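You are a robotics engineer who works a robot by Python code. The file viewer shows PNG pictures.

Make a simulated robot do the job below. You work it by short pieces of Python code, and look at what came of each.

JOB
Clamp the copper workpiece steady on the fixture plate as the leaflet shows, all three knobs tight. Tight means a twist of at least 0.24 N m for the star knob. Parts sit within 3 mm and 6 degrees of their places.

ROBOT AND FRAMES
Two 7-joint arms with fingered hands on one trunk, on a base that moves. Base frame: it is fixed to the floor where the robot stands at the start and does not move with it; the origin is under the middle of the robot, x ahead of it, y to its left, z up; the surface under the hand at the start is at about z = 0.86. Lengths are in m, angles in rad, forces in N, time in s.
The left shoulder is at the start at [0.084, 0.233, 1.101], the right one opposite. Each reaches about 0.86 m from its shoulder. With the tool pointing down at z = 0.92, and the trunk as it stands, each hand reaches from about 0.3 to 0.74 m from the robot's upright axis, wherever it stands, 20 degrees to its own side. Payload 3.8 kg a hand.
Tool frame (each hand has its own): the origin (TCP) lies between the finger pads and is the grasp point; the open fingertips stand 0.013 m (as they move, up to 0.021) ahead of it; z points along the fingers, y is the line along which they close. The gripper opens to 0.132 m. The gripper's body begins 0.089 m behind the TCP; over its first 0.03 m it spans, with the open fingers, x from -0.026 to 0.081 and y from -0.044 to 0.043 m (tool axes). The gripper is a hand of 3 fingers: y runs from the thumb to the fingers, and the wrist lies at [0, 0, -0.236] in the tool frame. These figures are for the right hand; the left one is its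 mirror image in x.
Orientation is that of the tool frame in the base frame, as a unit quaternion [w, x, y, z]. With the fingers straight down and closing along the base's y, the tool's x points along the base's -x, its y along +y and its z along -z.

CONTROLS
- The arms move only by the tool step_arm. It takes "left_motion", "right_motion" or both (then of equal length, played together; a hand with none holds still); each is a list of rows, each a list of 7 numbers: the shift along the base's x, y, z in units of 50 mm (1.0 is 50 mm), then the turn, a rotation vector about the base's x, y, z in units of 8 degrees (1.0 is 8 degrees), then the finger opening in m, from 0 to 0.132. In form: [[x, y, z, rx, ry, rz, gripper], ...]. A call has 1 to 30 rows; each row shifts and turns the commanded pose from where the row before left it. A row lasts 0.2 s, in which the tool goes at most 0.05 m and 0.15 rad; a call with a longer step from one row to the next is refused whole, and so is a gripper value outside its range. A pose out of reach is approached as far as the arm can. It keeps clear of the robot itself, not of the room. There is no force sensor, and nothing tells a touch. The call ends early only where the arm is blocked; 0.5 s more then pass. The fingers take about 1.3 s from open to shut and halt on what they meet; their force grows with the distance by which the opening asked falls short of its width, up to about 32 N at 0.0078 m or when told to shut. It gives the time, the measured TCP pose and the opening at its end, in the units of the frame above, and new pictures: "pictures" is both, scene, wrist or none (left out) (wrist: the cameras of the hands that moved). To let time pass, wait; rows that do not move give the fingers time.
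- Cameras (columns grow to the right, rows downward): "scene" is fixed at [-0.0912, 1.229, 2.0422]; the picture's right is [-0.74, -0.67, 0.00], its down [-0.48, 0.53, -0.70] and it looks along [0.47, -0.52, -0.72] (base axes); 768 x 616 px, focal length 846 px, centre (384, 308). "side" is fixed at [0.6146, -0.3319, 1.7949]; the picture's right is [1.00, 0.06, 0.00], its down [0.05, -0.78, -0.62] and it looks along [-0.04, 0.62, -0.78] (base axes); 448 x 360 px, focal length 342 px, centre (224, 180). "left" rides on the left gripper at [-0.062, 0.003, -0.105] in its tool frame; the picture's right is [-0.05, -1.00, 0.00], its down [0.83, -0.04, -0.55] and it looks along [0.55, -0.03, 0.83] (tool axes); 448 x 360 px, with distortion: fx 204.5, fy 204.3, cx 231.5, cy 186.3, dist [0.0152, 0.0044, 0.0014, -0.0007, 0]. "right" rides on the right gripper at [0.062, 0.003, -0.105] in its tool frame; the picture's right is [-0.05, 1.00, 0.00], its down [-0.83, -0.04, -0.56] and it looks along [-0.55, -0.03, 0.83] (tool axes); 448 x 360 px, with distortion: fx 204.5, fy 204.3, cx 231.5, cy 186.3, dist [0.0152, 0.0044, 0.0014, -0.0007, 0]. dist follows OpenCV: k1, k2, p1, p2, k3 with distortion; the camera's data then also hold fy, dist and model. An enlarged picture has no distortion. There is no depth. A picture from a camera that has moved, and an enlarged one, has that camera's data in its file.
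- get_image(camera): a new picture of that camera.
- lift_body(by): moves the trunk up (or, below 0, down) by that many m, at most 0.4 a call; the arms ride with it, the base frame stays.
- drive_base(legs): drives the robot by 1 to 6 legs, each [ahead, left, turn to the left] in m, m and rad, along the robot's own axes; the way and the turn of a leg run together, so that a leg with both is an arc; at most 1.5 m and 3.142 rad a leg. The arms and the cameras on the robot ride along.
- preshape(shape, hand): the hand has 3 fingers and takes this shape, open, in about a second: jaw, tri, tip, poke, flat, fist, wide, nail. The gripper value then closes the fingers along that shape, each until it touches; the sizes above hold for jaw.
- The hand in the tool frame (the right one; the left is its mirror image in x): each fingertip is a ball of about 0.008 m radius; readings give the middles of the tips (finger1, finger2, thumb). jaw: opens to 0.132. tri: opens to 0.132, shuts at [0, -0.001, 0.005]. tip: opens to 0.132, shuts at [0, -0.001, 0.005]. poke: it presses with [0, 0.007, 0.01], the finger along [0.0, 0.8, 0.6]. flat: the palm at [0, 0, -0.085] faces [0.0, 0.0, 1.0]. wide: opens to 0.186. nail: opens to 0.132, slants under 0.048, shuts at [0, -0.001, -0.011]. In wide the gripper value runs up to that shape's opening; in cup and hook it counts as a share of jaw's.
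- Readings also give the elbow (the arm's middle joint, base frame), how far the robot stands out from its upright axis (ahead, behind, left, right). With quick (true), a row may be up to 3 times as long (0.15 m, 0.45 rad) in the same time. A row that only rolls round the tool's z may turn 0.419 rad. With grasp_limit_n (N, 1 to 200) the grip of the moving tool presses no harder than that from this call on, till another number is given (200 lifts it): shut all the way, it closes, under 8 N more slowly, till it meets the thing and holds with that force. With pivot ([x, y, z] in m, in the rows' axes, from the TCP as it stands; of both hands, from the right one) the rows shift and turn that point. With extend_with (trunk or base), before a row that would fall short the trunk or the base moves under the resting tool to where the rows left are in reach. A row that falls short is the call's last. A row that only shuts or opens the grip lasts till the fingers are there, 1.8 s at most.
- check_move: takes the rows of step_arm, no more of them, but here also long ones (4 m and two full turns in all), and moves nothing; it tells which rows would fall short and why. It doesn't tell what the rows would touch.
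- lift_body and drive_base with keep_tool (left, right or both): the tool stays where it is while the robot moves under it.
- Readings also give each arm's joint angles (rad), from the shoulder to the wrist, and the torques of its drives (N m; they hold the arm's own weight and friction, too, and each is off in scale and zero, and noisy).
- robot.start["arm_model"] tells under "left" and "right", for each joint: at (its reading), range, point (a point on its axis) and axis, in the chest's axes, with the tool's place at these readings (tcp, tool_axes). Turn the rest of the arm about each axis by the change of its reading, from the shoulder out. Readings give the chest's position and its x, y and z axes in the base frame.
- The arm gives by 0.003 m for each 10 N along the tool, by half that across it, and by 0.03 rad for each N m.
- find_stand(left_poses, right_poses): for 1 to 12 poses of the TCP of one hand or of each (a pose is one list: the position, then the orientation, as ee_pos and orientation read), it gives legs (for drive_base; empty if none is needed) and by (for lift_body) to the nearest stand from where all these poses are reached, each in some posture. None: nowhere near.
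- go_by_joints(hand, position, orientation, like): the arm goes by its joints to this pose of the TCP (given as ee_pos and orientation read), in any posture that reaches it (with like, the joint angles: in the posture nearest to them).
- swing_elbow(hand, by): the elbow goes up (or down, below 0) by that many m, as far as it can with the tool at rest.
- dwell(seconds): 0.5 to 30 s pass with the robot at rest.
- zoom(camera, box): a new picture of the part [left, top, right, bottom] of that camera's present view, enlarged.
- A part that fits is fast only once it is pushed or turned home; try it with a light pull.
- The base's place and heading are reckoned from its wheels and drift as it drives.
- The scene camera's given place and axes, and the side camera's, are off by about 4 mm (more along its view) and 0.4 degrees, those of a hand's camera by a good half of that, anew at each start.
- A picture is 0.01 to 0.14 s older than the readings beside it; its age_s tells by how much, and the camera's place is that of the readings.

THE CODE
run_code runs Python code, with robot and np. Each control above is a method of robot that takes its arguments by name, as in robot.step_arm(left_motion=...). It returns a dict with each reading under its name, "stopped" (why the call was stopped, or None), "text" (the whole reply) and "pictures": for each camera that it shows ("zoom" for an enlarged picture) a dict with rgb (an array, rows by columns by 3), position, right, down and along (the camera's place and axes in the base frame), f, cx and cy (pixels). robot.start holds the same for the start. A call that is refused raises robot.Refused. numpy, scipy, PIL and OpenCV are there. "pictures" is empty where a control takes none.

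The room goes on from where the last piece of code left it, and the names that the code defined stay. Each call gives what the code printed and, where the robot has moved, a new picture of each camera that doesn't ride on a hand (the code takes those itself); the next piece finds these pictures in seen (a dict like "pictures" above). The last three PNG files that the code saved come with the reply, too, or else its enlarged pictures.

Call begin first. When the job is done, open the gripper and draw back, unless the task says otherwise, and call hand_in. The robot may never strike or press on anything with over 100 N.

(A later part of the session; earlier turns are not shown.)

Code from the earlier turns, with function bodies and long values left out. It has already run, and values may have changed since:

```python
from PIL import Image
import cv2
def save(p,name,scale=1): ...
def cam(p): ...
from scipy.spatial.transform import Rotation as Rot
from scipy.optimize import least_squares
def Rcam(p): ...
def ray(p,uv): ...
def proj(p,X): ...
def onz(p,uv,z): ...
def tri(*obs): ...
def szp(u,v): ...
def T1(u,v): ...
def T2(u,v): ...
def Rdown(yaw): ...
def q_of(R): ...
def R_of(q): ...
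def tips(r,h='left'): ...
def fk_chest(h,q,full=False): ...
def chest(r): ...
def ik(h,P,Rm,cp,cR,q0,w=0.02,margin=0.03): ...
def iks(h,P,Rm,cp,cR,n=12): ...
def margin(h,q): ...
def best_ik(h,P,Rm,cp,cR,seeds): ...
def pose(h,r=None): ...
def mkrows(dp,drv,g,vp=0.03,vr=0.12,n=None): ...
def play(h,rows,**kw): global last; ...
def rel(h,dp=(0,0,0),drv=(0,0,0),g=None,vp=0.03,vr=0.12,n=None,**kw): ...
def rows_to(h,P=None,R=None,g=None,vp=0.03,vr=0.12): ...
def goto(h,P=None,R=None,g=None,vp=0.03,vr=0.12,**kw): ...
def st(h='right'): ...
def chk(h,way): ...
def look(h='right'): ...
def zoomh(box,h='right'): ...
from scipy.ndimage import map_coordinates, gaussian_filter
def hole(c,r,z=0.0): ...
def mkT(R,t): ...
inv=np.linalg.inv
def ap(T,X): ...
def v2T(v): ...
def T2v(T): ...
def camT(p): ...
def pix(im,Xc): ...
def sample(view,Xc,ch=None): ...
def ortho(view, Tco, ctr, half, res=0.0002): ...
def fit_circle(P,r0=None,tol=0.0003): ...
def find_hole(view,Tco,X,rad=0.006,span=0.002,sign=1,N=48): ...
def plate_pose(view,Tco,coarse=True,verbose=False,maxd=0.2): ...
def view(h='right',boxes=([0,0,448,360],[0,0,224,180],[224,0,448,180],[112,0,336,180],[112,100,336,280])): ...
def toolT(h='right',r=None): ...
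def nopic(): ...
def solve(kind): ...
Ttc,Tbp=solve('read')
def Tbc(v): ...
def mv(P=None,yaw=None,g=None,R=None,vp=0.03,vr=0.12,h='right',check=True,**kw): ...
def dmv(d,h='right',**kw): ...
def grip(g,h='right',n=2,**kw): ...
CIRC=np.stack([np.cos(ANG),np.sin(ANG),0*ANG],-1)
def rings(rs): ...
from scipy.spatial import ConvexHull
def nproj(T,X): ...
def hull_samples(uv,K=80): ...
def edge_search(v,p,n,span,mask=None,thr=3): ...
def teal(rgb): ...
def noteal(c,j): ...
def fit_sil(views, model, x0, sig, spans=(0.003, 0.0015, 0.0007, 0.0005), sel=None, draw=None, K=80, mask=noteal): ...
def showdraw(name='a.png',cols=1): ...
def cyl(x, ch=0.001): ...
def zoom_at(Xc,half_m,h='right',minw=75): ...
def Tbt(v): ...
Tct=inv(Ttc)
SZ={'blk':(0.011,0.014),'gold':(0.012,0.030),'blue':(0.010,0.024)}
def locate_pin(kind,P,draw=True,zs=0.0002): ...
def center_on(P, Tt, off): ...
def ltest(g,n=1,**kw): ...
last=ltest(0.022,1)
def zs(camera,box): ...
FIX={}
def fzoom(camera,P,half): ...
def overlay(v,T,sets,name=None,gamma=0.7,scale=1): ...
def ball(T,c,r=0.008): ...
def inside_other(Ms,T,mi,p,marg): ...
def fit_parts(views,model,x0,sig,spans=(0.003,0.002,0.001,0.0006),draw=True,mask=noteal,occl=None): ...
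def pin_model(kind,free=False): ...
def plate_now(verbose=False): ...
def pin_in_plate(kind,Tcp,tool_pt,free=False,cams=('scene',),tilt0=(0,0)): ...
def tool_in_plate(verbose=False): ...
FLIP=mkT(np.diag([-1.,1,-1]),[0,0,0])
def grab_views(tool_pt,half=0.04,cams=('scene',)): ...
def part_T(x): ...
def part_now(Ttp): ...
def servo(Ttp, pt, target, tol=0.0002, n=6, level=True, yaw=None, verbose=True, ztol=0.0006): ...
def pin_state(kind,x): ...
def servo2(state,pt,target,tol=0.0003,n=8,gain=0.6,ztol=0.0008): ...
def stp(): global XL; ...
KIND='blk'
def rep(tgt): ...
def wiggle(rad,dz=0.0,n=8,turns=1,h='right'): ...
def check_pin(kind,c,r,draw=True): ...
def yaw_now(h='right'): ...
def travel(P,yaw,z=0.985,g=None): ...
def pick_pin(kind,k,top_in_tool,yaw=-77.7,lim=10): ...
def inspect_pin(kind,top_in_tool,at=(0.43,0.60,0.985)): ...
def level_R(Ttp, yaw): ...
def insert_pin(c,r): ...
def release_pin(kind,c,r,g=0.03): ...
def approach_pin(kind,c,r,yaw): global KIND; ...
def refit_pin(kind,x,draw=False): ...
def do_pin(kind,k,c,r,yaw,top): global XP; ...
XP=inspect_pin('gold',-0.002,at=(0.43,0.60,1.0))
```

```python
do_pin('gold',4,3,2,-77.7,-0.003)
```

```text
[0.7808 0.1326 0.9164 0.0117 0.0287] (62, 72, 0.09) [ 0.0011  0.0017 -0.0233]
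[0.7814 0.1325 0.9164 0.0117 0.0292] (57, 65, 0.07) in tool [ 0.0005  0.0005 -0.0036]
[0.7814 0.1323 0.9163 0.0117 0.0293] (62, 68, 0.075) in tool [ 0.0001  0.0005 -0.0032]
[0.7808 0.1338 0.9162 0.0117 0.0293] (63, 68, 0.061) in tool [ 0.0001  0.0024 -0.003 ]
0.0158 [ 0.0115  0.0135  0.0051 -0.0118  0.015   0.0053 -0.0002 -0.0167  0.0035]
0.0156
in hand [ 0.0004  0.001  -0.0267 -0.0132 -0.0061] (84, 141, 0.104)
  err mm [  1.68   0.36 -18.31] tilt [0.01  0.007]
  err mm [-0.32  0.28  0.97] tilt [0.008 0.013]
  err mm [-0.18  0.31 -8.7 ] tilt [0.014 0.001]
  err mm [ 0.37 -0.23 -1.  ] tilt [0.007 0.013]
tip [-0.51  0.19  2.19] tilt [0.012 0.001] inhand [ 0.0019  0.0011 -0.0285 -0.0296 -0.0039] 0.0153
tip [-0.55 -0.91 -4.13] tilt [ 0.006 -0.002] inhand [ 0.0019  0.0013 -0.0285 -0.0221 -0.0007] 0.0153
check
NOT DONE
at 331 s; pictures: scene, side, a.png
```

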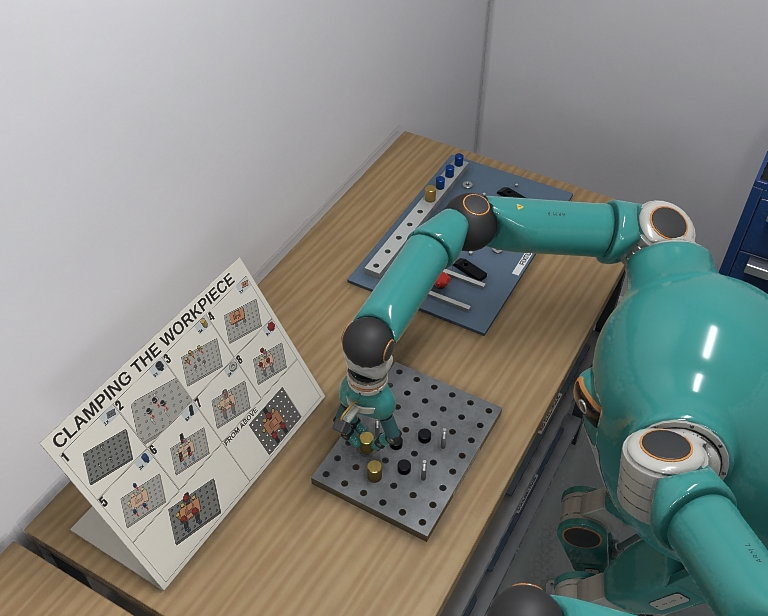

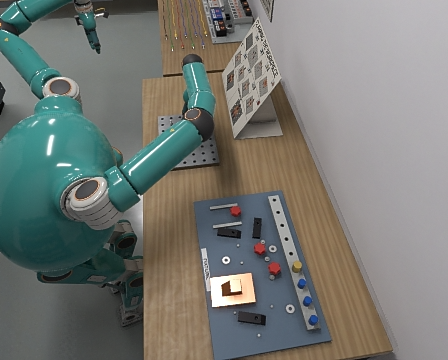

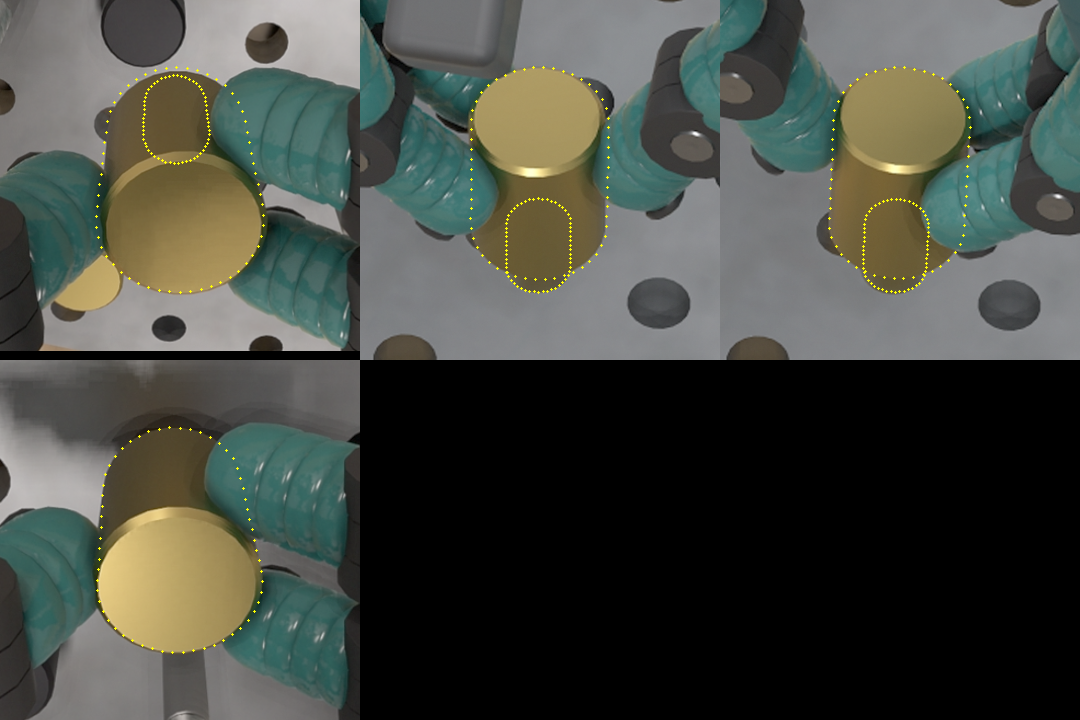

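```python
X=hole(3,2,0.009); v=fzoom('scene',ap(Tbp,X+[0,0,0.01]),0.04)
Tcp,_=plate_now(); vh=zoom_at(ap(Tcp,X+[0,0,0.015]),0.03)
x,i_=fit_parts([(vh,Tcp),(v,FIX['scene']@Tbp)],pin_model('gold'),list(X)+[0,0],[0.003]*3+[0.05]*2,draw=False); print((x[:3]-hole(3,2))*1000,x[3:],i_)
overlay(v,FIX['scene']@Tbp,[CIRC[::3]*0.006+hole(3,2)]+[k[::3] for k in pin_model('gold')(x)],'a.png')
```

```text
[-0.3653 -0.0451 10.6875] [-0.0536  0.0064] (66, 76, 0.071)
at 331 s; pictures: a.png
```

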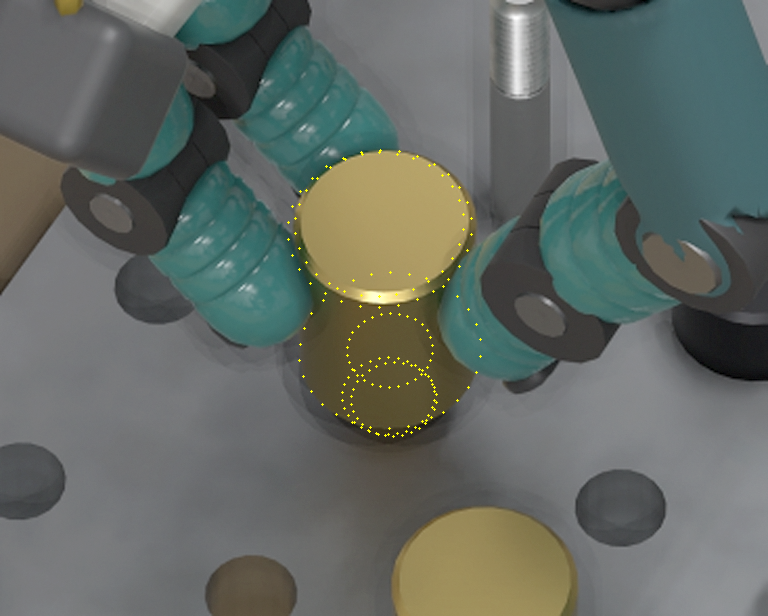

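```python
def two_cam(kind,c,r,z0):
    X=hole(c,r,z0); v=fzoom('scene',ap(Tbp,X+[0,0,0.012]),0.04)
    Tcp,_=plate_now(); vh=zoom_at(ap(Tcp,X+[0,0,0.015]),0.03)
    x,i_=fit_parts([(vh,Tcp),(v,FIX['scene']@Tbp)],pin_model(kind),list(X)+[0,0],[0.002]*3+[0.02]*2,draw=False); print('head bottom mm',((x[:3]-hole(c,r))*1000).round(2),x[3:],i_,'tool z',(inv(Tcp)@Tct)[2,3].round(4))
    overlay(v,FIX['scene']@Tbp,[CIRC[::3]*0.006+hole(c,r)]+[k[::3] for k in pin_model(kind)(x)[:1]],'a.png')
    return x
wiggle(0.0008,-0.002); x=two_cam('gold',3,2,0.008)
dmv([0,0,-0.002],vp=0.002); x=two_cam('gold',3,2,0.006)
```

```text
head bottom mm [-0.24  0.39  8.81] [-0.0464  0.0003] (64, 73, 0.076) tool z 0.0346
head bottom mm [-0.24  0.29  7.11] [-0.0397  0.034 ] (71, 75, 0.091) tool z 0.033
at 334 s; pictures: scene, side, a.png
```

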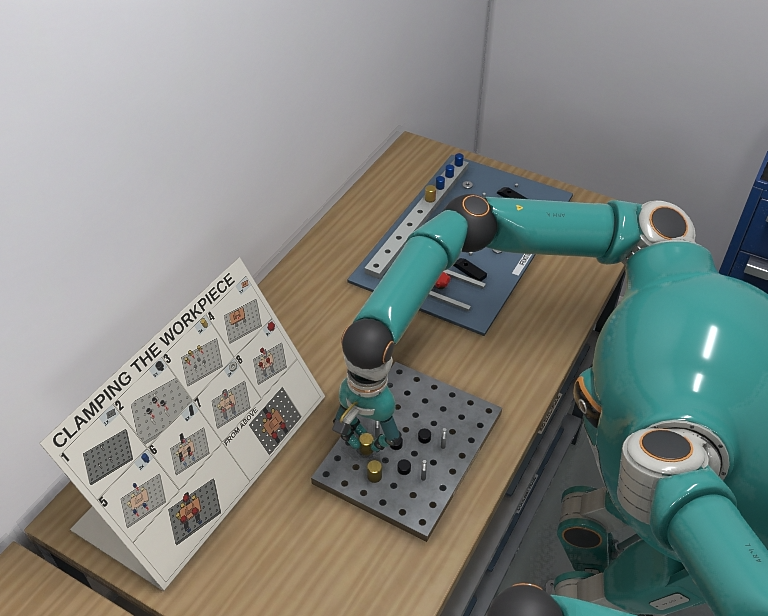

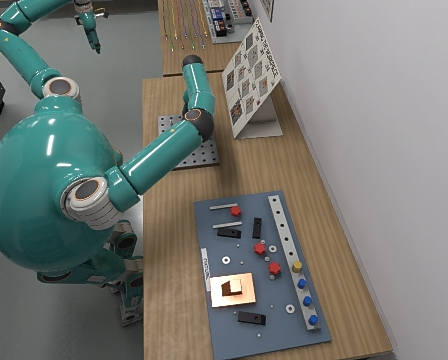

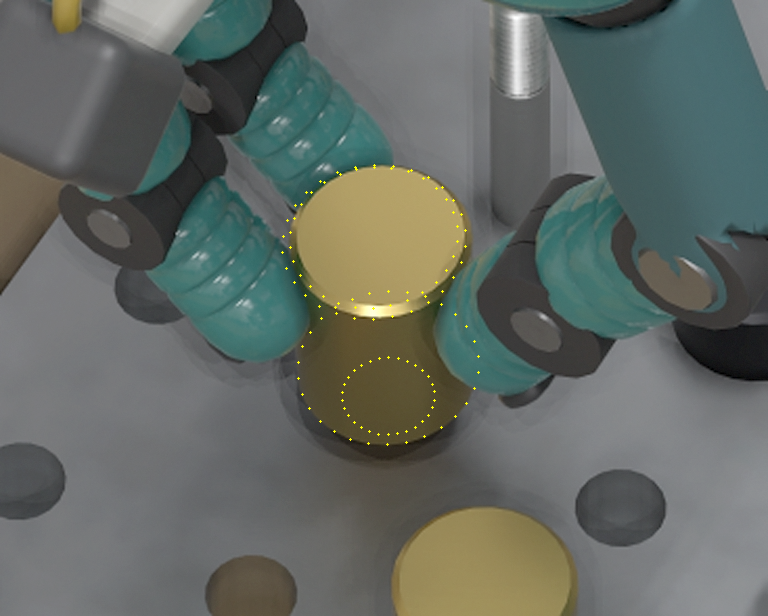

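```python
dmv([0,0,-0.0035],vp=0.002); x=two_cam('gold',3,2,0.0035)
dmv([0,0,-0.0035],vp=0.002); x=two_cam('gold',3,2,0.0003)
if x[2]<0.0015: release_pin('gold',3,2,g=0.032); showdraw()
```

```text
head bottom mm [-0.27  0.29  2.91] [-0.0548  0.0057] (65, 77, 0.064) tool z 0.0289
head bottom mm [-0.04  0.18  0.48] [-0.0522 -0.0049] (61, 67, 0.087) tool z 0.0264
gold (3, 2) off mm [-0.32  0.36 -1.06] [0.0117 0.029 ] (128, 142, 0.084)
at 339 s; pictures: scene, side, a.png
```

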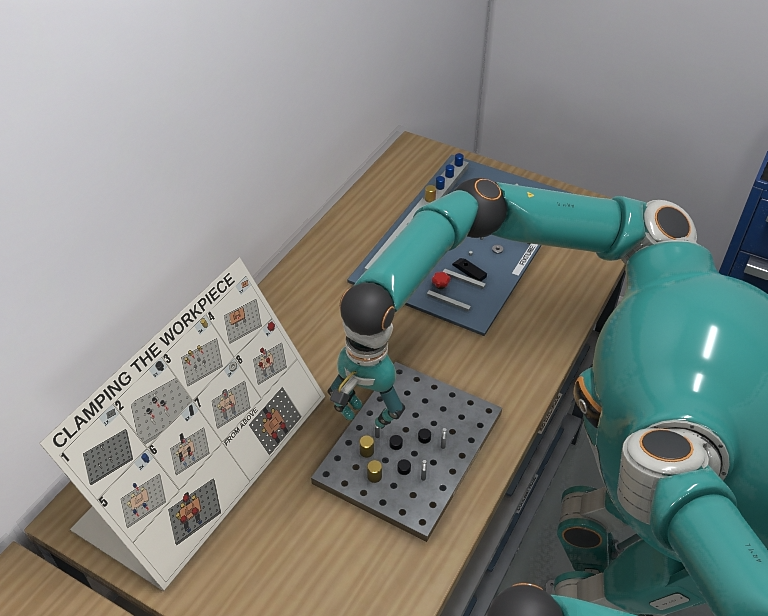

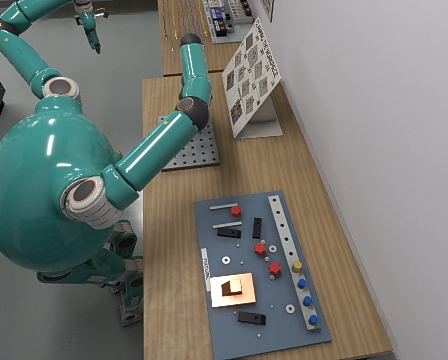

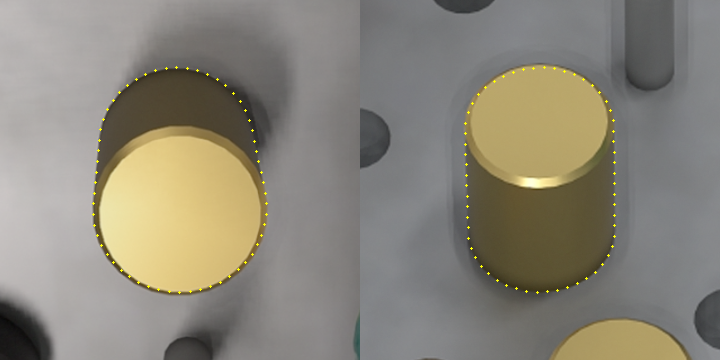

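```python
EDGE={'mode':'rgb'}
def edge_search(v,p,n,span,mask=None,thr=3):
    fmax=max(m['f'] for m in v); step=0.5/fmax; k=int(max(4,span/step)); s=np.arange(-k-3,k+4)*step
    q=p[:,None,:]+n[:,None,:]*s[None,:,None]; c=sample(v,np.concatenate([q,np.ones(q.shape[:2]+(1,))],-1))
    bad=np.isnan(c).any((1,2)); c=np.sqrt(np.nan_to_num(c)+4)*16
    c=gaussian_filter(c,(0,1.2,0),mode='nearest')
    if EDGE['mode']=='rgb': d=np.linalg.norm(np.gradient(c,axis=1),axis=2)
    else:
        f={'gold':c[...,0]-c[...,2],'blue':c[...,2]-c[...,0],'red':c[...,0]-c[...,1]}[EDGE['mode']]/c.mean(-1)*300
        d=-np.gradient(f,axis=1)
    w=np.exp(-0.5*(s/(1.2*k*step))**2); j=(d*w)[:,3:-3].argmax(1)+3; i=np.arange(len(p))
    y0,y1,y2=d[i,j-1],d[i,j],d[i,j+1]; off=np.clip(0.5*(y0-y2)/(y0-2*y1+y2-1e-9),-1,1)
    ok=~bad&(y1>thr)&(y1>=y0)&(y1>=y2)
    if mask is not None: ok&=mask(c,j)
    return p+n*(s[j]+off*step)[:,None],ok
EDGE['mode']='gold'
check_pin('gold',3,2,False); check_pin('gold',2,3,False)
do_pin('gold',5,5,2,-77.7,-0.003)
```

```text
gold (3, 2) off mm [-0.3   0.35  0.  ] [0.0116 0.0301] (146, 148, 0.059)
gold (2, 3) off mm [-0.15  0.36  0.18] [0.0116 0.0301] (145, 149, 0.063)
[0.7925 0.0852 0.9164 0.0117 0.0296] (63, 69, 0.064) [ 0.0004 -0.0029 -0.0249]
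[0.7922 0.086  0.9164 0.0115 0.0304] (67, 70, 0.085) in tool [ 0.0008  0.0018 -0.0033]
[0.7922 0.0861 0.9165 0.0116 0.0301] (64, 66, 0.076) in tool [ 0.0008  0.0019 -0.0034]
[0.7913 0.0859 0.9165 0.0117 0.0308] (65, 68, 0.081) in tool [-0.0007  0.001  -0.0021]
0.0157 [ 0.0124  0.0148  0.0051 -0.0118  0.0129  0.0049  0.0003 -0.0186  0.0043]
0.0155
in hand [-0.0013  0.0011 -0.0268 -0.0233 -0.014 ] (128, 150, 0.114)
  err mm [  0.72  -1.37 -16.88] tilt [0.002 0.006]
  err mm [ 0.94 -1.62 -1.2 ] tilt [0.    0.012]
  err mm [  0.71  -1.96 -11.42] tilt [-0.005  0.003]
  err mm [-0.43  1.65 -0.91] tilt [-0.002  0.003]
  err mm [-0.16 -0.85  0.85] tilt [0.    0.003]
  err mm [ 0.64 -0.25  0.07] tilt [-0.     0.003]
tip [-0.69  0.27  1.75] tilt [0.    0.004] inhand [-0.0018  0.0012 -0.0268 -0.023  -0.0135] 0.0146
tip [ 0.35  0.65 -3.02] tilt [0.001 0.006] inhand [-0.0016  0.0013 -0.0269 -0.023  -0.0144] 0.0149
tip [-0.36  0.61 -7.28] tilt [0.003 0.006] inhand [-0.0016  0.0013 -0.0269 -0.0261 -0.0159] 0.0147
tip [ -0.31   0.32 -11.1 ] tilt [0.008 0.017] inhand [-0.0015  0.0011 -0.0269 -0.0304 -0.0259] 0.0146
tip [ -0.49   0.28 -11.58] tilt [0.014 0.013] inhand [-0.0015  0.001  -0.0269 -0.0374 -0.0234] 0.0146
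gold (5, 2) off mm [-0.19  0.37  0.21] [0.0116 0.03  ] (142, 146, 0.064)
at 384 s; pictures: scene, side, a.png
```

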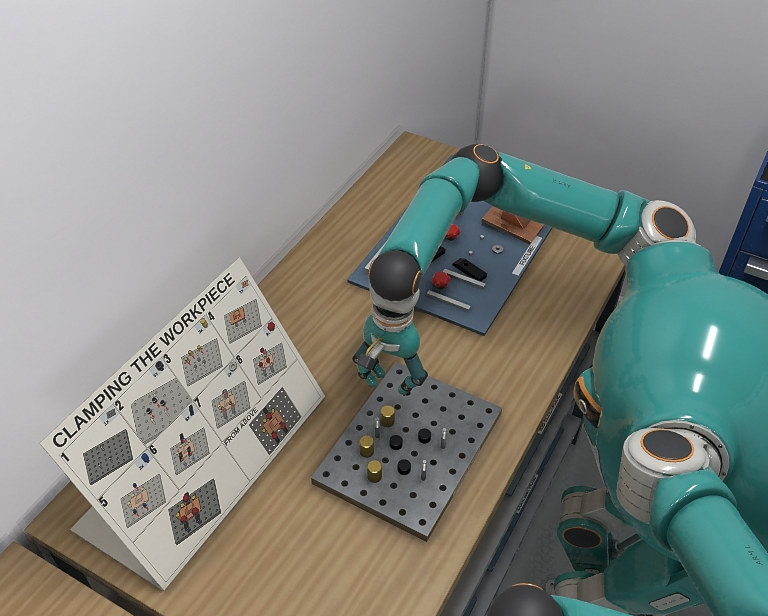

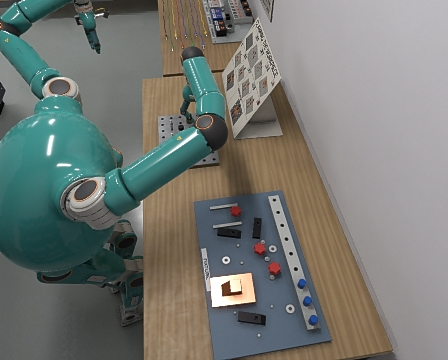

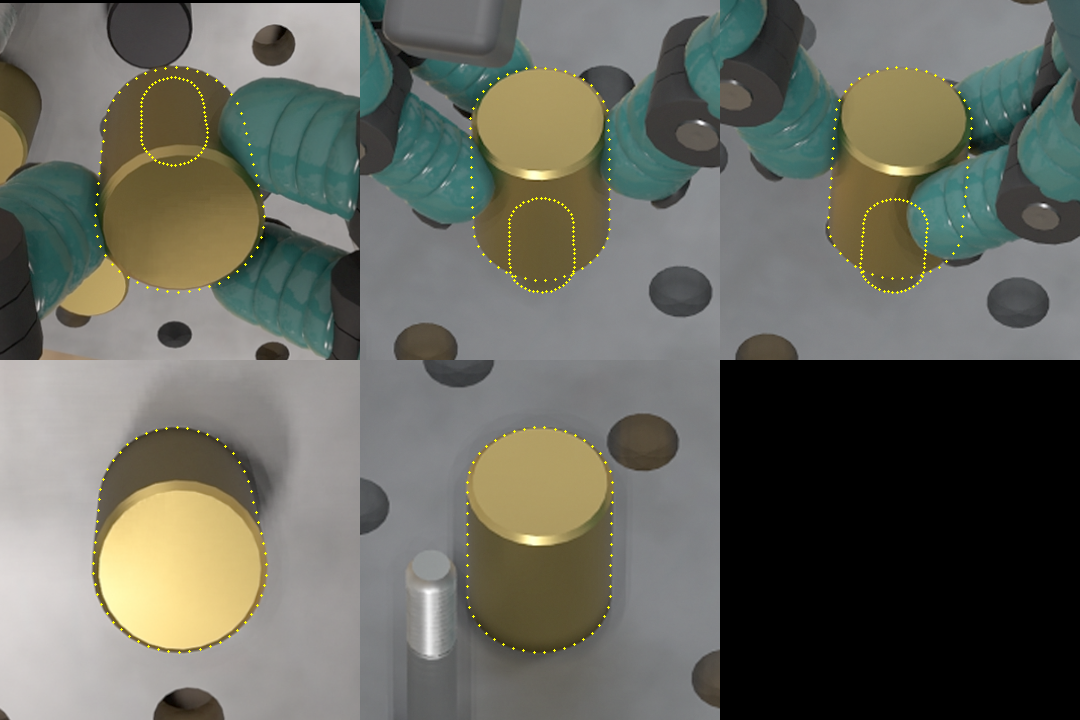

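```python
EDGE['mode']='rgb'
wS=fzoom('scene',[0.615,0.01,0.89],0.085); wD=fzoom('side',[0.615,0.01,0.89],0.085)
save(wS[0],'b.png',1.4); save(wD[0],'c.png',2)
travel([0.615,0.02,1.01],-77.7,z=1.01,g=0.1); st()
wH=view(boxes=([0,0,448,360],[100,0,360,209]))
Image.fromarray(ortho(wH,inv(Tbc(wH)),[0.615,0.01,0.891],0.09,0.0002)).save('a.png')
```

```text
right [0.6114 0.0221 1.0111] yaw -77.7 zaxis [ 0.0016 -0.0013 -1.    ] w 0.0993 q [ 2.03  2.26 -1.36  2.02  1.94 -1.74  0.57] elbow [0.3867, -0.1632, 1.1865]
at 390 s; pictures: scene, side, b.png, c.png, a.png
```

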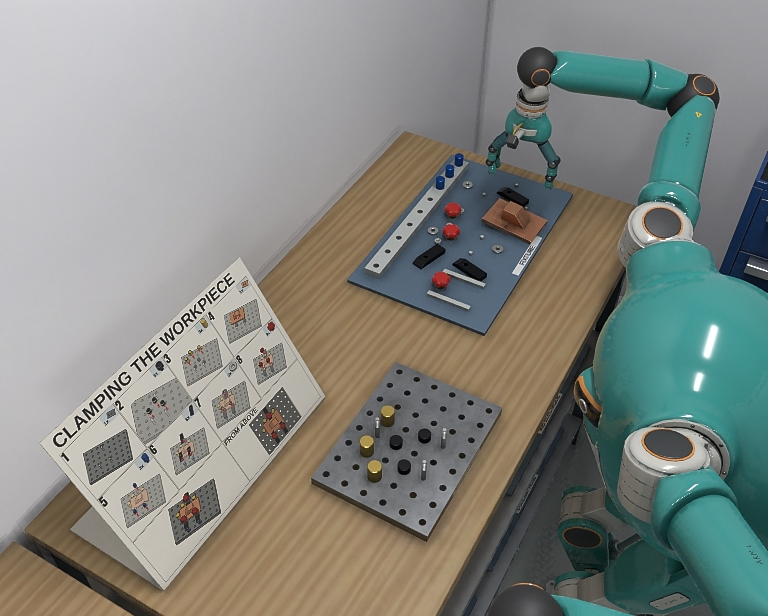

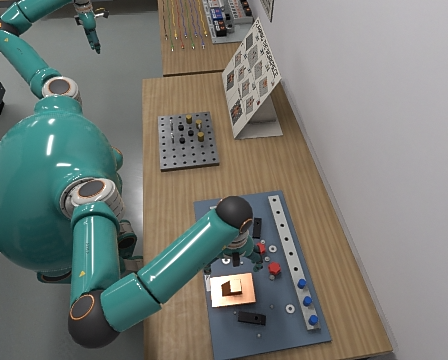

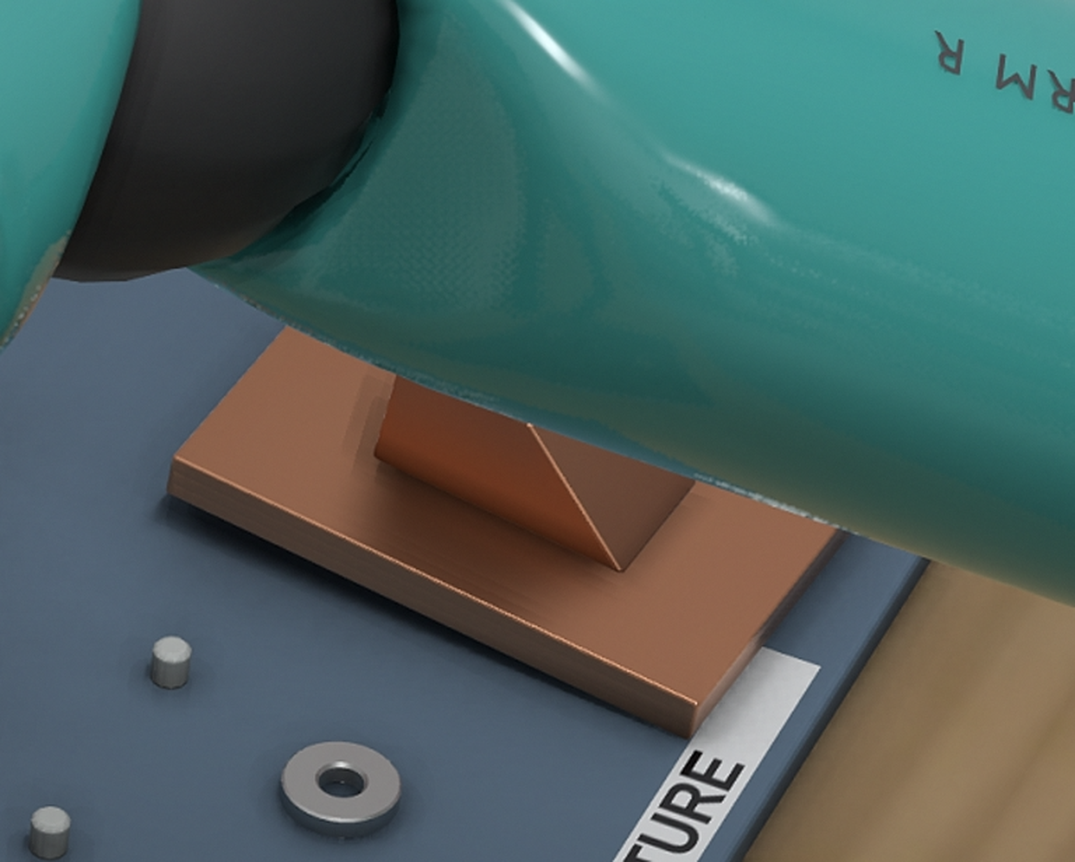

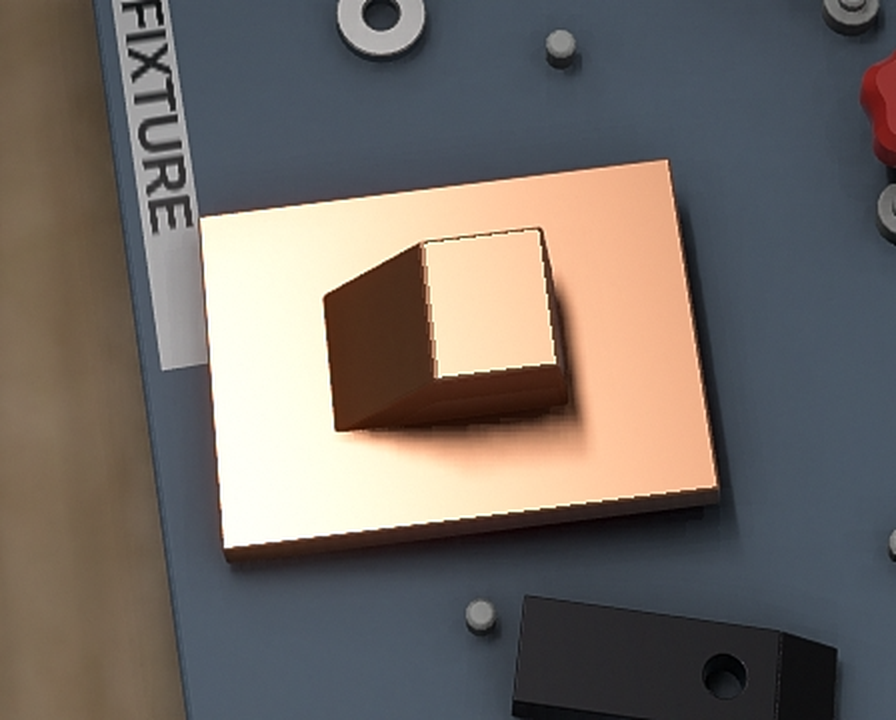

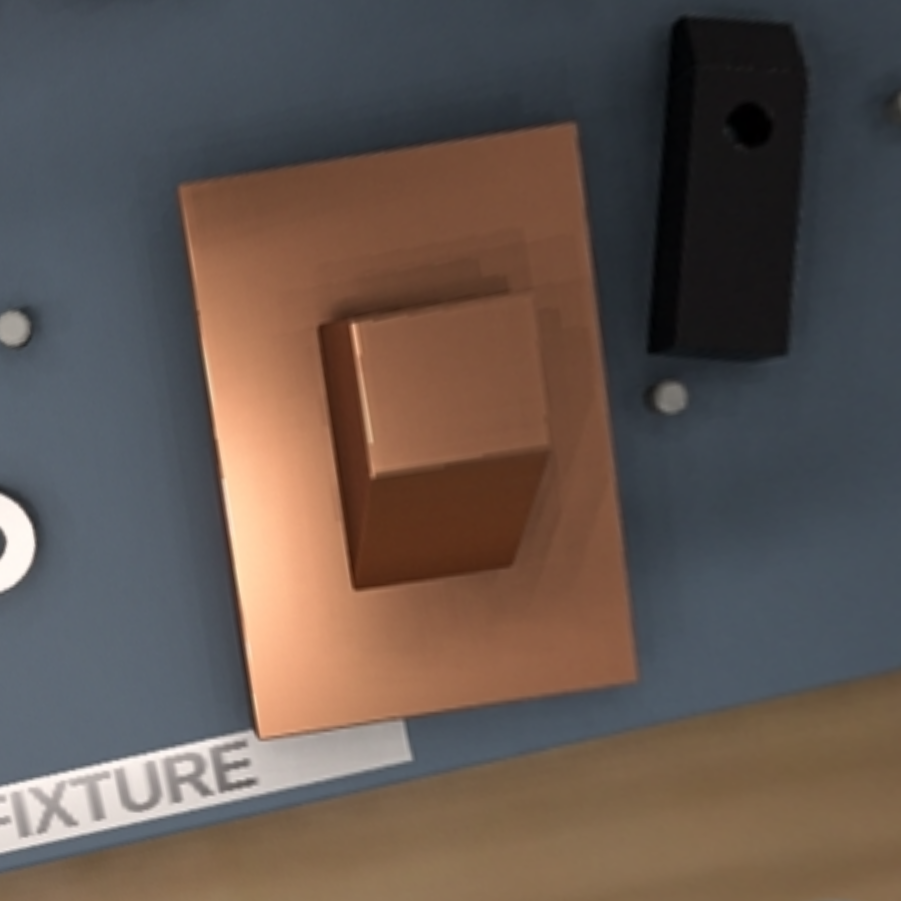

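```python
def rayT(im,T,uv): # T cam<-frame
    Ti=inv(T); d=Ti[:3,:3]@np.array([(uv[0]-im['cx']+0.5)/im['f'],(uv[1]-im['cy']+0.5)/im['f'],1]); return Ti[:3,3],d/np.linalg.norm(d)
def trir(rs):
    A=np.zeros((3,3));b=np.zeros(3)
    for o,d in rs:
        M=np.eye(3)-np.outer(d,d);A+=M;b+=M@o
    X=np.linalg.solve(A,b); return X,np.round([np.linalg.norm(np.cross(X-o,d)) for o,d in rs],4)
def ray_ortho(Tc,ctr,half,res,uv):
    hx,hy=(half,half) if np.isscalar(half) else half
    X=np.array([ctr[0]+hx-uv[1]*res,ctr[1]+hy-uv[0]*res,ctr[2]]); o=inv(Tc)[:3,3]; d=X-o; return o,d/np.linalg.norm(d)
rS=lambda u,v:rayT(wS[0],FIX['scene'],(u/1.4,v/1.4)); rD=lambda u,v:rayT(wD[0],FIX['side'],(u/2,v/2)); rH=lambda u,v:ray_ortho(inv(Tbc(wH)),[0.615,0.01,0.891],0.09,0.0002,(u,v))
print('far-left',trir([rS(175,456),rD(668,160)]),trir([rS(175,456),rD(668,160),rH(178,186)]))
print('near-left',trir([rS(697,705),rD(201,217)]),trir([rS(697,705),rD(201,217),rH(259,738)]))
print('far-right',trir([rD(717,488),rH(576,122)]))
print('near-right',trir([rD(224,548),rH(637,681)]))
print('boss foot near-left',trir([rS(621,571),rD(324,297)]),trir([rS(621,571),rD(324,297),rH(355,589)]))
print('boss top near-left',trir([rS(530,424),rD(422,242)]),trir([rS(530,424),rD(422,242),rH(371,476)]))
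print('boss top far-left',trir([rD(541,228),rH(350,320)]),'far-right',trir([rD(557,364),rH(531,294)]),'near-right',trir([rD(436,379),rH(549,448)]))
print('boss foot far-left',trir([rS(375,455),rH(319,326)]),'foot near-right',trir([rD(336,431),rH(512,567)]))
print('bottom far-left',rS(168,491)[0]+rS(168,491)[1]*((0.6668-rS(168,491)[0][0])/rS(168,491)[1][0]))
```

```text
far-left (array([0.6654, 0.0637, 0.8901]), array([0.0001, 0.0001])) (array([0.6663, 0.0639, 0.8903]), array([0.001 , 0.0008, 0.0017]))
near-left (array([0.5523, 0.0463, 0.8803]), array([0.0003, 0.0003])) (array([0.5533, 0.0461, 0.8796]), array([0.0011, 0.0009, 0.0017]))
far-right (array([ 0.679 , -0.0152,  0.8917]), array([0.0014, 0.0014]))
near-right (array([ 0.5659, -0.0328,  0.8803]), array([0.0012, 0.0012]))
boss foot near-left (array([0.5839, 0.0269, 0.8836]), array([0.0001, 0.0001])) (array([0.5849, 0.0268, 0.883 ]), array([0.0009, 0.001 , 0.0017]))
boss top near-left (array([0.6067, 0.0309, 0.9106]), array([0.0003, 0.0003])) (array([0.6076, 0.0309, 0.9103]), array([0.0011, 0.0008, 0.0016]))
boss top far-left (array([0.6359, 0.0354, 0.9134]), array([0.0013, 0.0013])) far-right (array([0.6406, 0.003 , 0.9137]), array([0.0013, 0.0013])) near-right (array([ 0.6131, -0.0013,  0.9109]), array([0.0013, 0.0013]))
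boss foot far-left (array([0.6393, 0.0347, 0.887 ]), array([0.0013, 0.0013])) foot near-right (array([ 0.5901, -0.0052,  0.8838]), array([0.0011, 0.0011]))
bottom far-left [0.6668 0.0625 0.8796]
at 390 s; pictures: none, as the robot has not moved
```

```python
grip(0.03,n=3,grasp_limit_n=200); print(tips(last,'right'))
P=pose('right')[0]
fS=fzoom('scene',P+[0,0,0.03],0.07); Tf=FIX['scene']@toolT()@FLIP
# rectify onto the plane of the near finger's side face (tool x=+0.021), y right, z up
ys=np.arange(-0.09,0.09,0.0002); zs_=np.arange(0.09,-0.02,-0.0002); Y,Z=np.meshgrid(ys,zs_)
out=[]
for xf in (-0.012,0.0):
    im=np.nan_to_num(sample(fS,ap(Tf,np.stack([0*Y+xf,Y,Z],-1)))); im=(255*(im/255)**0.7).astype(np.uint8).copy()
    for y in np.arange(-0.08,0.081,0.01): cv2.line(im,(int((y+0.09)/0.0002),0),(int((y+0.09)/0.0002),549),(255,255,0) if abs(y)<1e-6 else (200,200,200),1)
    for z in np.arange(-0.01,0.081,0.01): cv2.line(im,(0,int((0.09-z)/0.0002)),(899,int((0.09-z)/0.0002)),(255,255,0) if abs(z)<1e-6 else (200,200,200),1)
    out.append(im)
Image.fromarray(np.hstack([out[1][:,:450],out[0][:,450:]])).save('a.png')
vh=[zoomh([0,60,448,360])]; save(vh[0],'b.png',2)
```

```text
[[ 0.0118  0.0236  0.0055]
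 [-0.0121  0.0223  0.0044]
 [-0.0005 -0.0244  0.0038]]
at 392 s; pictures: scene, side, a.png, b.png
```

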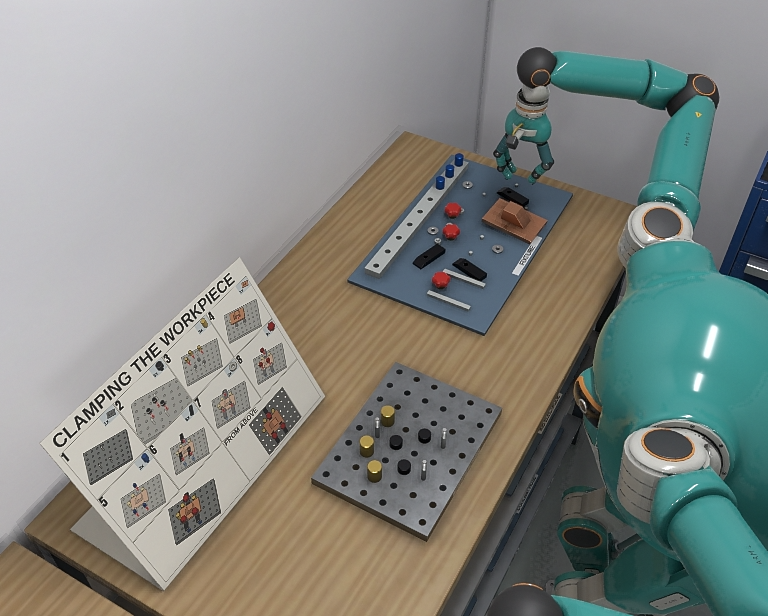

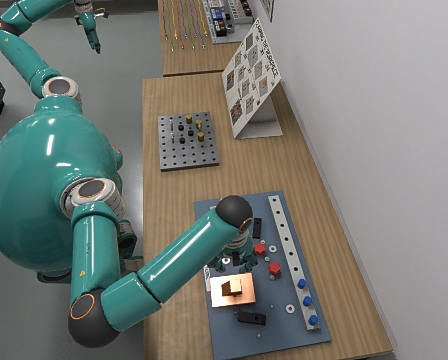

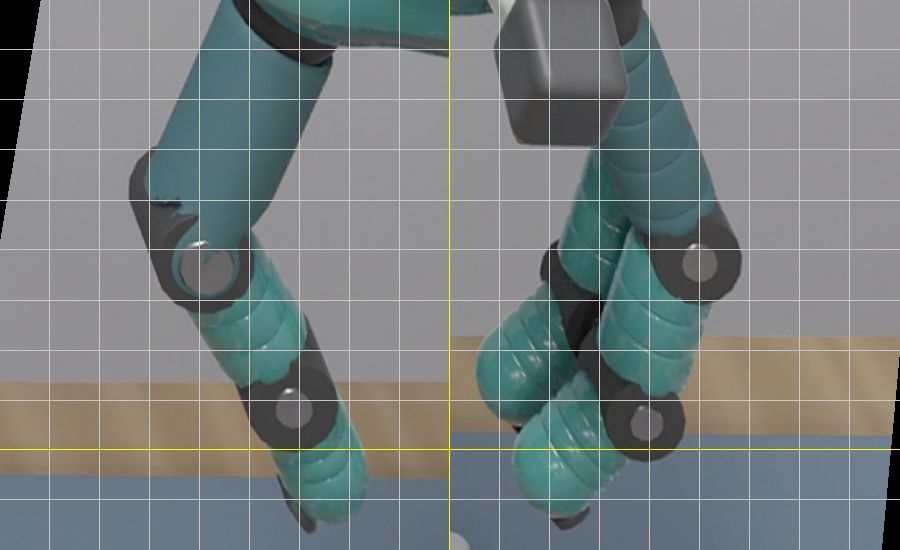

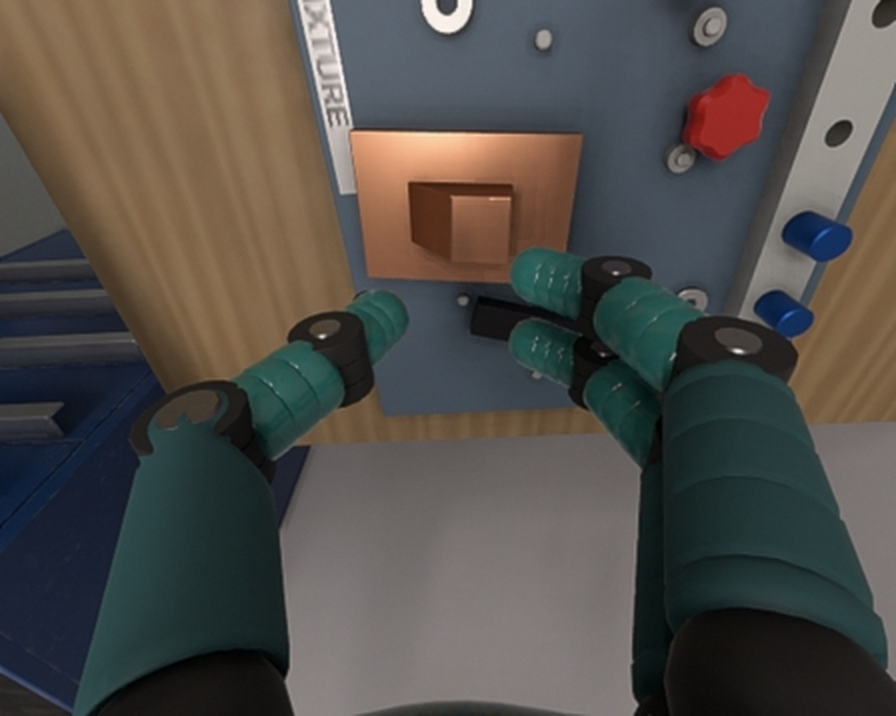

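```python
def box(x0,x1,y0,y1,z0,z1): return np.array([[x,y,z] for x in (x0,x1) for y in (y0,y1) for z in (z0,z1)],float)
WL,WW=0.114,0.080
def wp_pts(L=None,W=None): L=L or WL; W=W or WW; return box(-L/2,L/2,-W/2,W/2,-0.010,0)
BOSS=np.array([[x,y,z] for y in (-0.016,0.016) for x,z in ((-0.027,0),(0.027,0),(-0.0016,0.025),(0.027,0.025))])
def segs(P,idx,n=12): return np.vstack([P[i]+(P[j]-P[i])*np.linspace(0,1,n)[:,None] for i,j in idx])
BOSS_E=segs(BOSS,[(0,1),(1,3),(3,2),(2,0),(4,5),(5,7),(7,6),(6,4),(0,4),(2,6),(3,7)])
FL_E=segs(wp_pts(),[(1,3),(3,7),(7,5),(5,1)],30)
Tbw=mkT((Rot.from_euler('z',8.7,degrees=True)*Rot.from_euler('y',-5.03,degrees=True)).as_matrix(),[0.6157,0.0155,0.8853])
EDGE['mode']='gold'
wS2=fzoom('scene',Tbw[:3,3],0.075)
x,i_=fit_sil([(wS2,FIX['scene']@Tbw),(wD,FIX['side']@Tbw)],lambda x:[ap(v2T(x),wp_pts(x[6],x[7]))],[0]*6+[WL,WW],[0.003]*3+[0.03]*3+[0.003]*2,draw=True,K=160); print(x,i_)
Tbw=Tbw@v2T(x); print(T2v(Tbw))
Twt=mkT(Rdown(0).as_matrix(),[0.008,0,0.0207])
G=Tbw@Twt; Rg=Rot.from_matrix(G[:3,:3])
mv([0.615,0.02,1.0],-30,g=0.06); mv(ap(G,[0,0,-0.06]),R=Rg); mv(ap(G,[0,0,-0.035])); st()
def fit_wp(Ttw,draw=True,sig=[0.003,0.003,0.0005,0.01,0.01,0.03],spans=(0.003,0.002,0.001,0.0006)):
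    v=zoom_at(ap(Tct@Ttw,[-0.01,0,0]),0.085)
    x,i_=fit_sil([(v,Tct@Ttw)],lambda x:[ap(v2T(x),wp_pts())],np.zeros(6),sig,draw=draw,K=160,spans=spans); 
    return Ttw@v2T(x),i_,v
Ttw,i_,v=fit_wp(inv(toolT())@Tbw); print(T2v(inv(Ttw)@inv(FLIP)),i_)
overlay(v,Tct@Ttw,[BOSS_E,FL_E],'b.png',scale=2); showdraw()
```

```text
[ 0.0014 -0.0009  0.0003  0.354   0.2139  0.0654  0.1163  0.0767] (61, 114, 0.129)
[0.6172 0.0148 0.8857 0.3404 0.1536 0.2308]
right [0.6339 0.0001 0.9366] yaw 14.6 zaxis [-0.1851  0.3108 -0.9323] w 0.0592 q [ 2.11  2.25 -1.79  1.72  2.15 -1.55 -1.4 ] elbow [0.3958, -0.1656, 1.1691]
[ 0.0058  0.0028  0.0552 -0.0031  0.0017  0.037 ] (10, 30, 0.115)
at 397 s; pictures: scene, side, b.png, a.png
```

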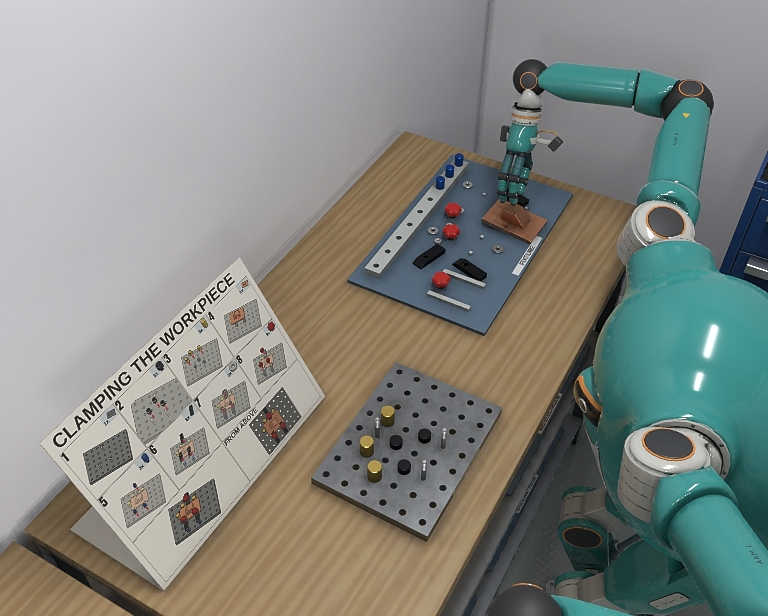

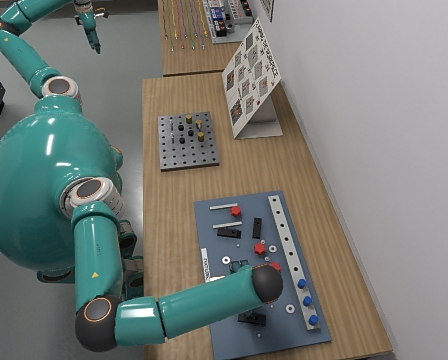

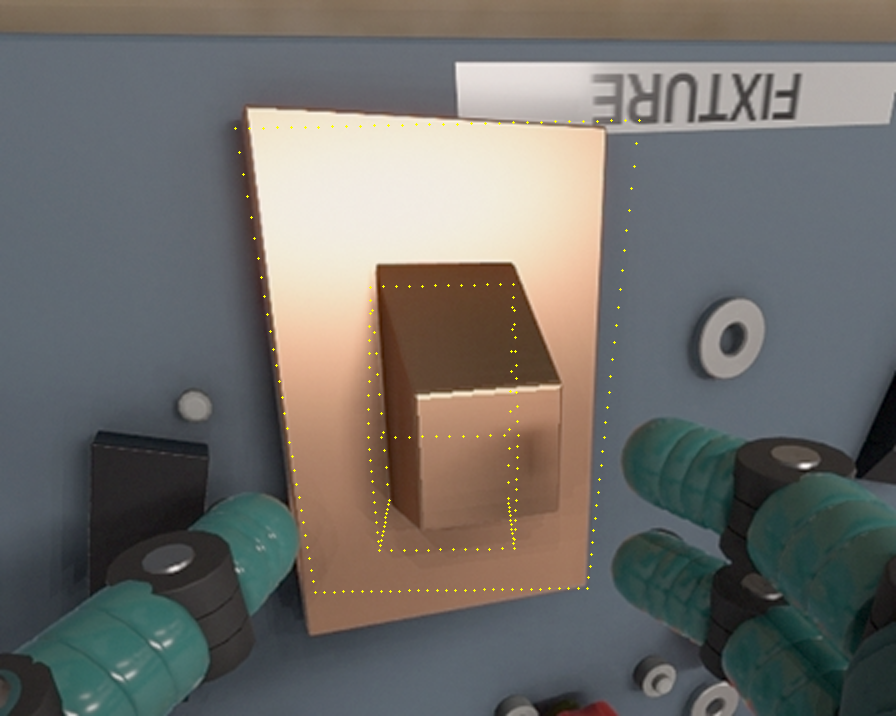

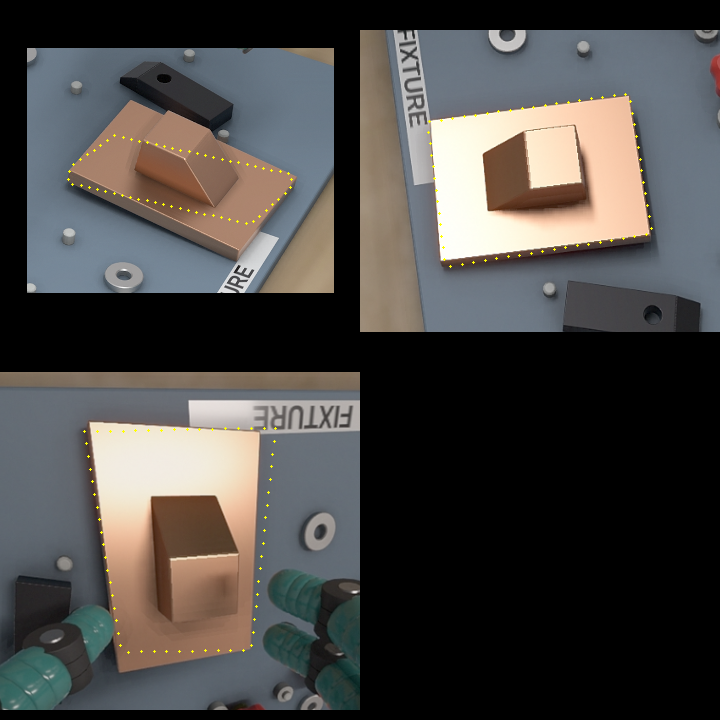

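```python
dmv([0,0,0.03])
def fit_edges(views,model,x0,sig,spans=(0.003,0.002,0.001,0.0006),mask=noteal,thr=3):
    # model(x,vi) -> (points Nx3, tangents Nx3) of edges visible in view vi
    x=np.array(x0,float); x0=x.copy(); sig=np.array(sig,float)
    for sp in spans:
        obs=[]
        for vi,(v,T) in enumerate(views):
            X,D=model(x,vi); p=nproj(T,X); t=nproj(T,X+D*1e-4)-p; t/=np.linalg.norm(t,axis=1)[:,None]; n=np.stack([t[:,1],-t[:,0]],-1)
            dist=ap(T,X)[:,2].mean(); e,ok=edge_search(v,p,n,sp/dist,mask,thr); obs.append((vi,ok,e[ok],n[ok],dist))
        def res(x):
            out=[((nproj(views[vi][1],model(x,vi)[0][ok])-e)*n).sum(1)*dist*1000 for vi,ok,e,n,dist in obs]
            return np.concatenate(out+[(x-x0)/sig*0.15])
        s=least_squares(res,x,loss='cauchy',f_scale=max(0.12,sp*150),x_scale=1e-3); x=s.x
    e=s.fun[:-len(x)]; inl=np.abs(e)<0.3
    return x,(int(inl.sum()),len(e),round(float(np.sqrt((e[inl]**2).mean())),3))
def edge_pts(P,idx,n=20):
    s=np.linspace(0.06,0.94,n)[:,None]
    return np.vstack([P[i]+(P[j]-P[i])*s for i,j in idx]),np.vstack([np.tile((P[j]-P[i])/np.linalg.norm(P[j]-P[i]),(n,1)) for i,j in idx])
def sil_idx(P,T):
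    hv=ConvexHull(nproj(T,P)).vertices; return list(zip(hv,np.roll(hv,-1)))
def fit_box(views,P_fn,x0,sig,n=25,**kw):
    idx=[sil_idx(ap(v2T(x0),P_fn(x0)),T) for v,T in views]
    return fit_edges(views,lambda x,vi:edge_pts(ap(v2T(x),P_fn(x)),idx[vi],n),x0,sig,**kw)
EDGE['mode']='rgb'
Tbw=mkT((Rot.from_euler('z',8.7,degrees=True)*Rot.from_euler('y',-5.03,degrees=True)).as_matrix(),[0.6157,0.0155,0.8853])
x,i_=fit_box([(wS2,FIX['scene']@Tbw),(wD,FIX['side']@Tbw)],lambda x:wp_pts(x[6],x[7]),np.array([0]*6+[WL,WW]),[0.003]*3+[0.03]*3+[0.003]*2,spans=(0.002,0.001,0.001)); print(x,i_)
assert np.abs(x[3:6]).max()<0.03
Tbw=Tbw@v2T(x); G=Tbw@Twt; Rg=Rot.from_matrix(G[:3,:3])
mv(ap(G,[0,0,-0.06]),R=Rg); mv(ap(G,[0,0,-0.035])); st()
def fit_wp(Ttw,sig=[0.003,0.003,0.002,0.02,0.02,0.03],spans=(0.004,0.002,0.001,0.0006)):
    v=zoom_at(ap(Tct@Ttw,[-0.01,0,0]),0.085)
    x,i_=fit_box([(v,Tct@Ttw)],lambda x:wp_pts(),np.zeros(6),sig,spans=spans)
    return Ttw@v2T(x),i_,v
Ttw,i_,v=fit_wp(inv(toolT())@Tbw); print(T2v(inv(Ttw)@inv(FLIP)),i_)
overlay(v,Tct@Ttw,[BOSS_E,FL_E],'b.png',scale=2)
```

```text
[-0.0007  0.0001  0.0004  0.0018  0.0031  0.0036  0.1156  0.0803] (241, 271, 0.093)
right [0.6156 0.0213 0.9422] yaw 8.9 zaxis [ 0.0849  0.0167 -0.9963] w 0.0591 q [ 2.07  2.34 -1.6   2.16  1.78 -1.48 -0.93] elbow [0.3666, -0.1721, 1.176]
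[ 0.0058  0.0049  0.0549  0.001   0.0079 -0.0018] (93, 97, 0.102)
at 399 s; pictures: scene, side, b.png
```

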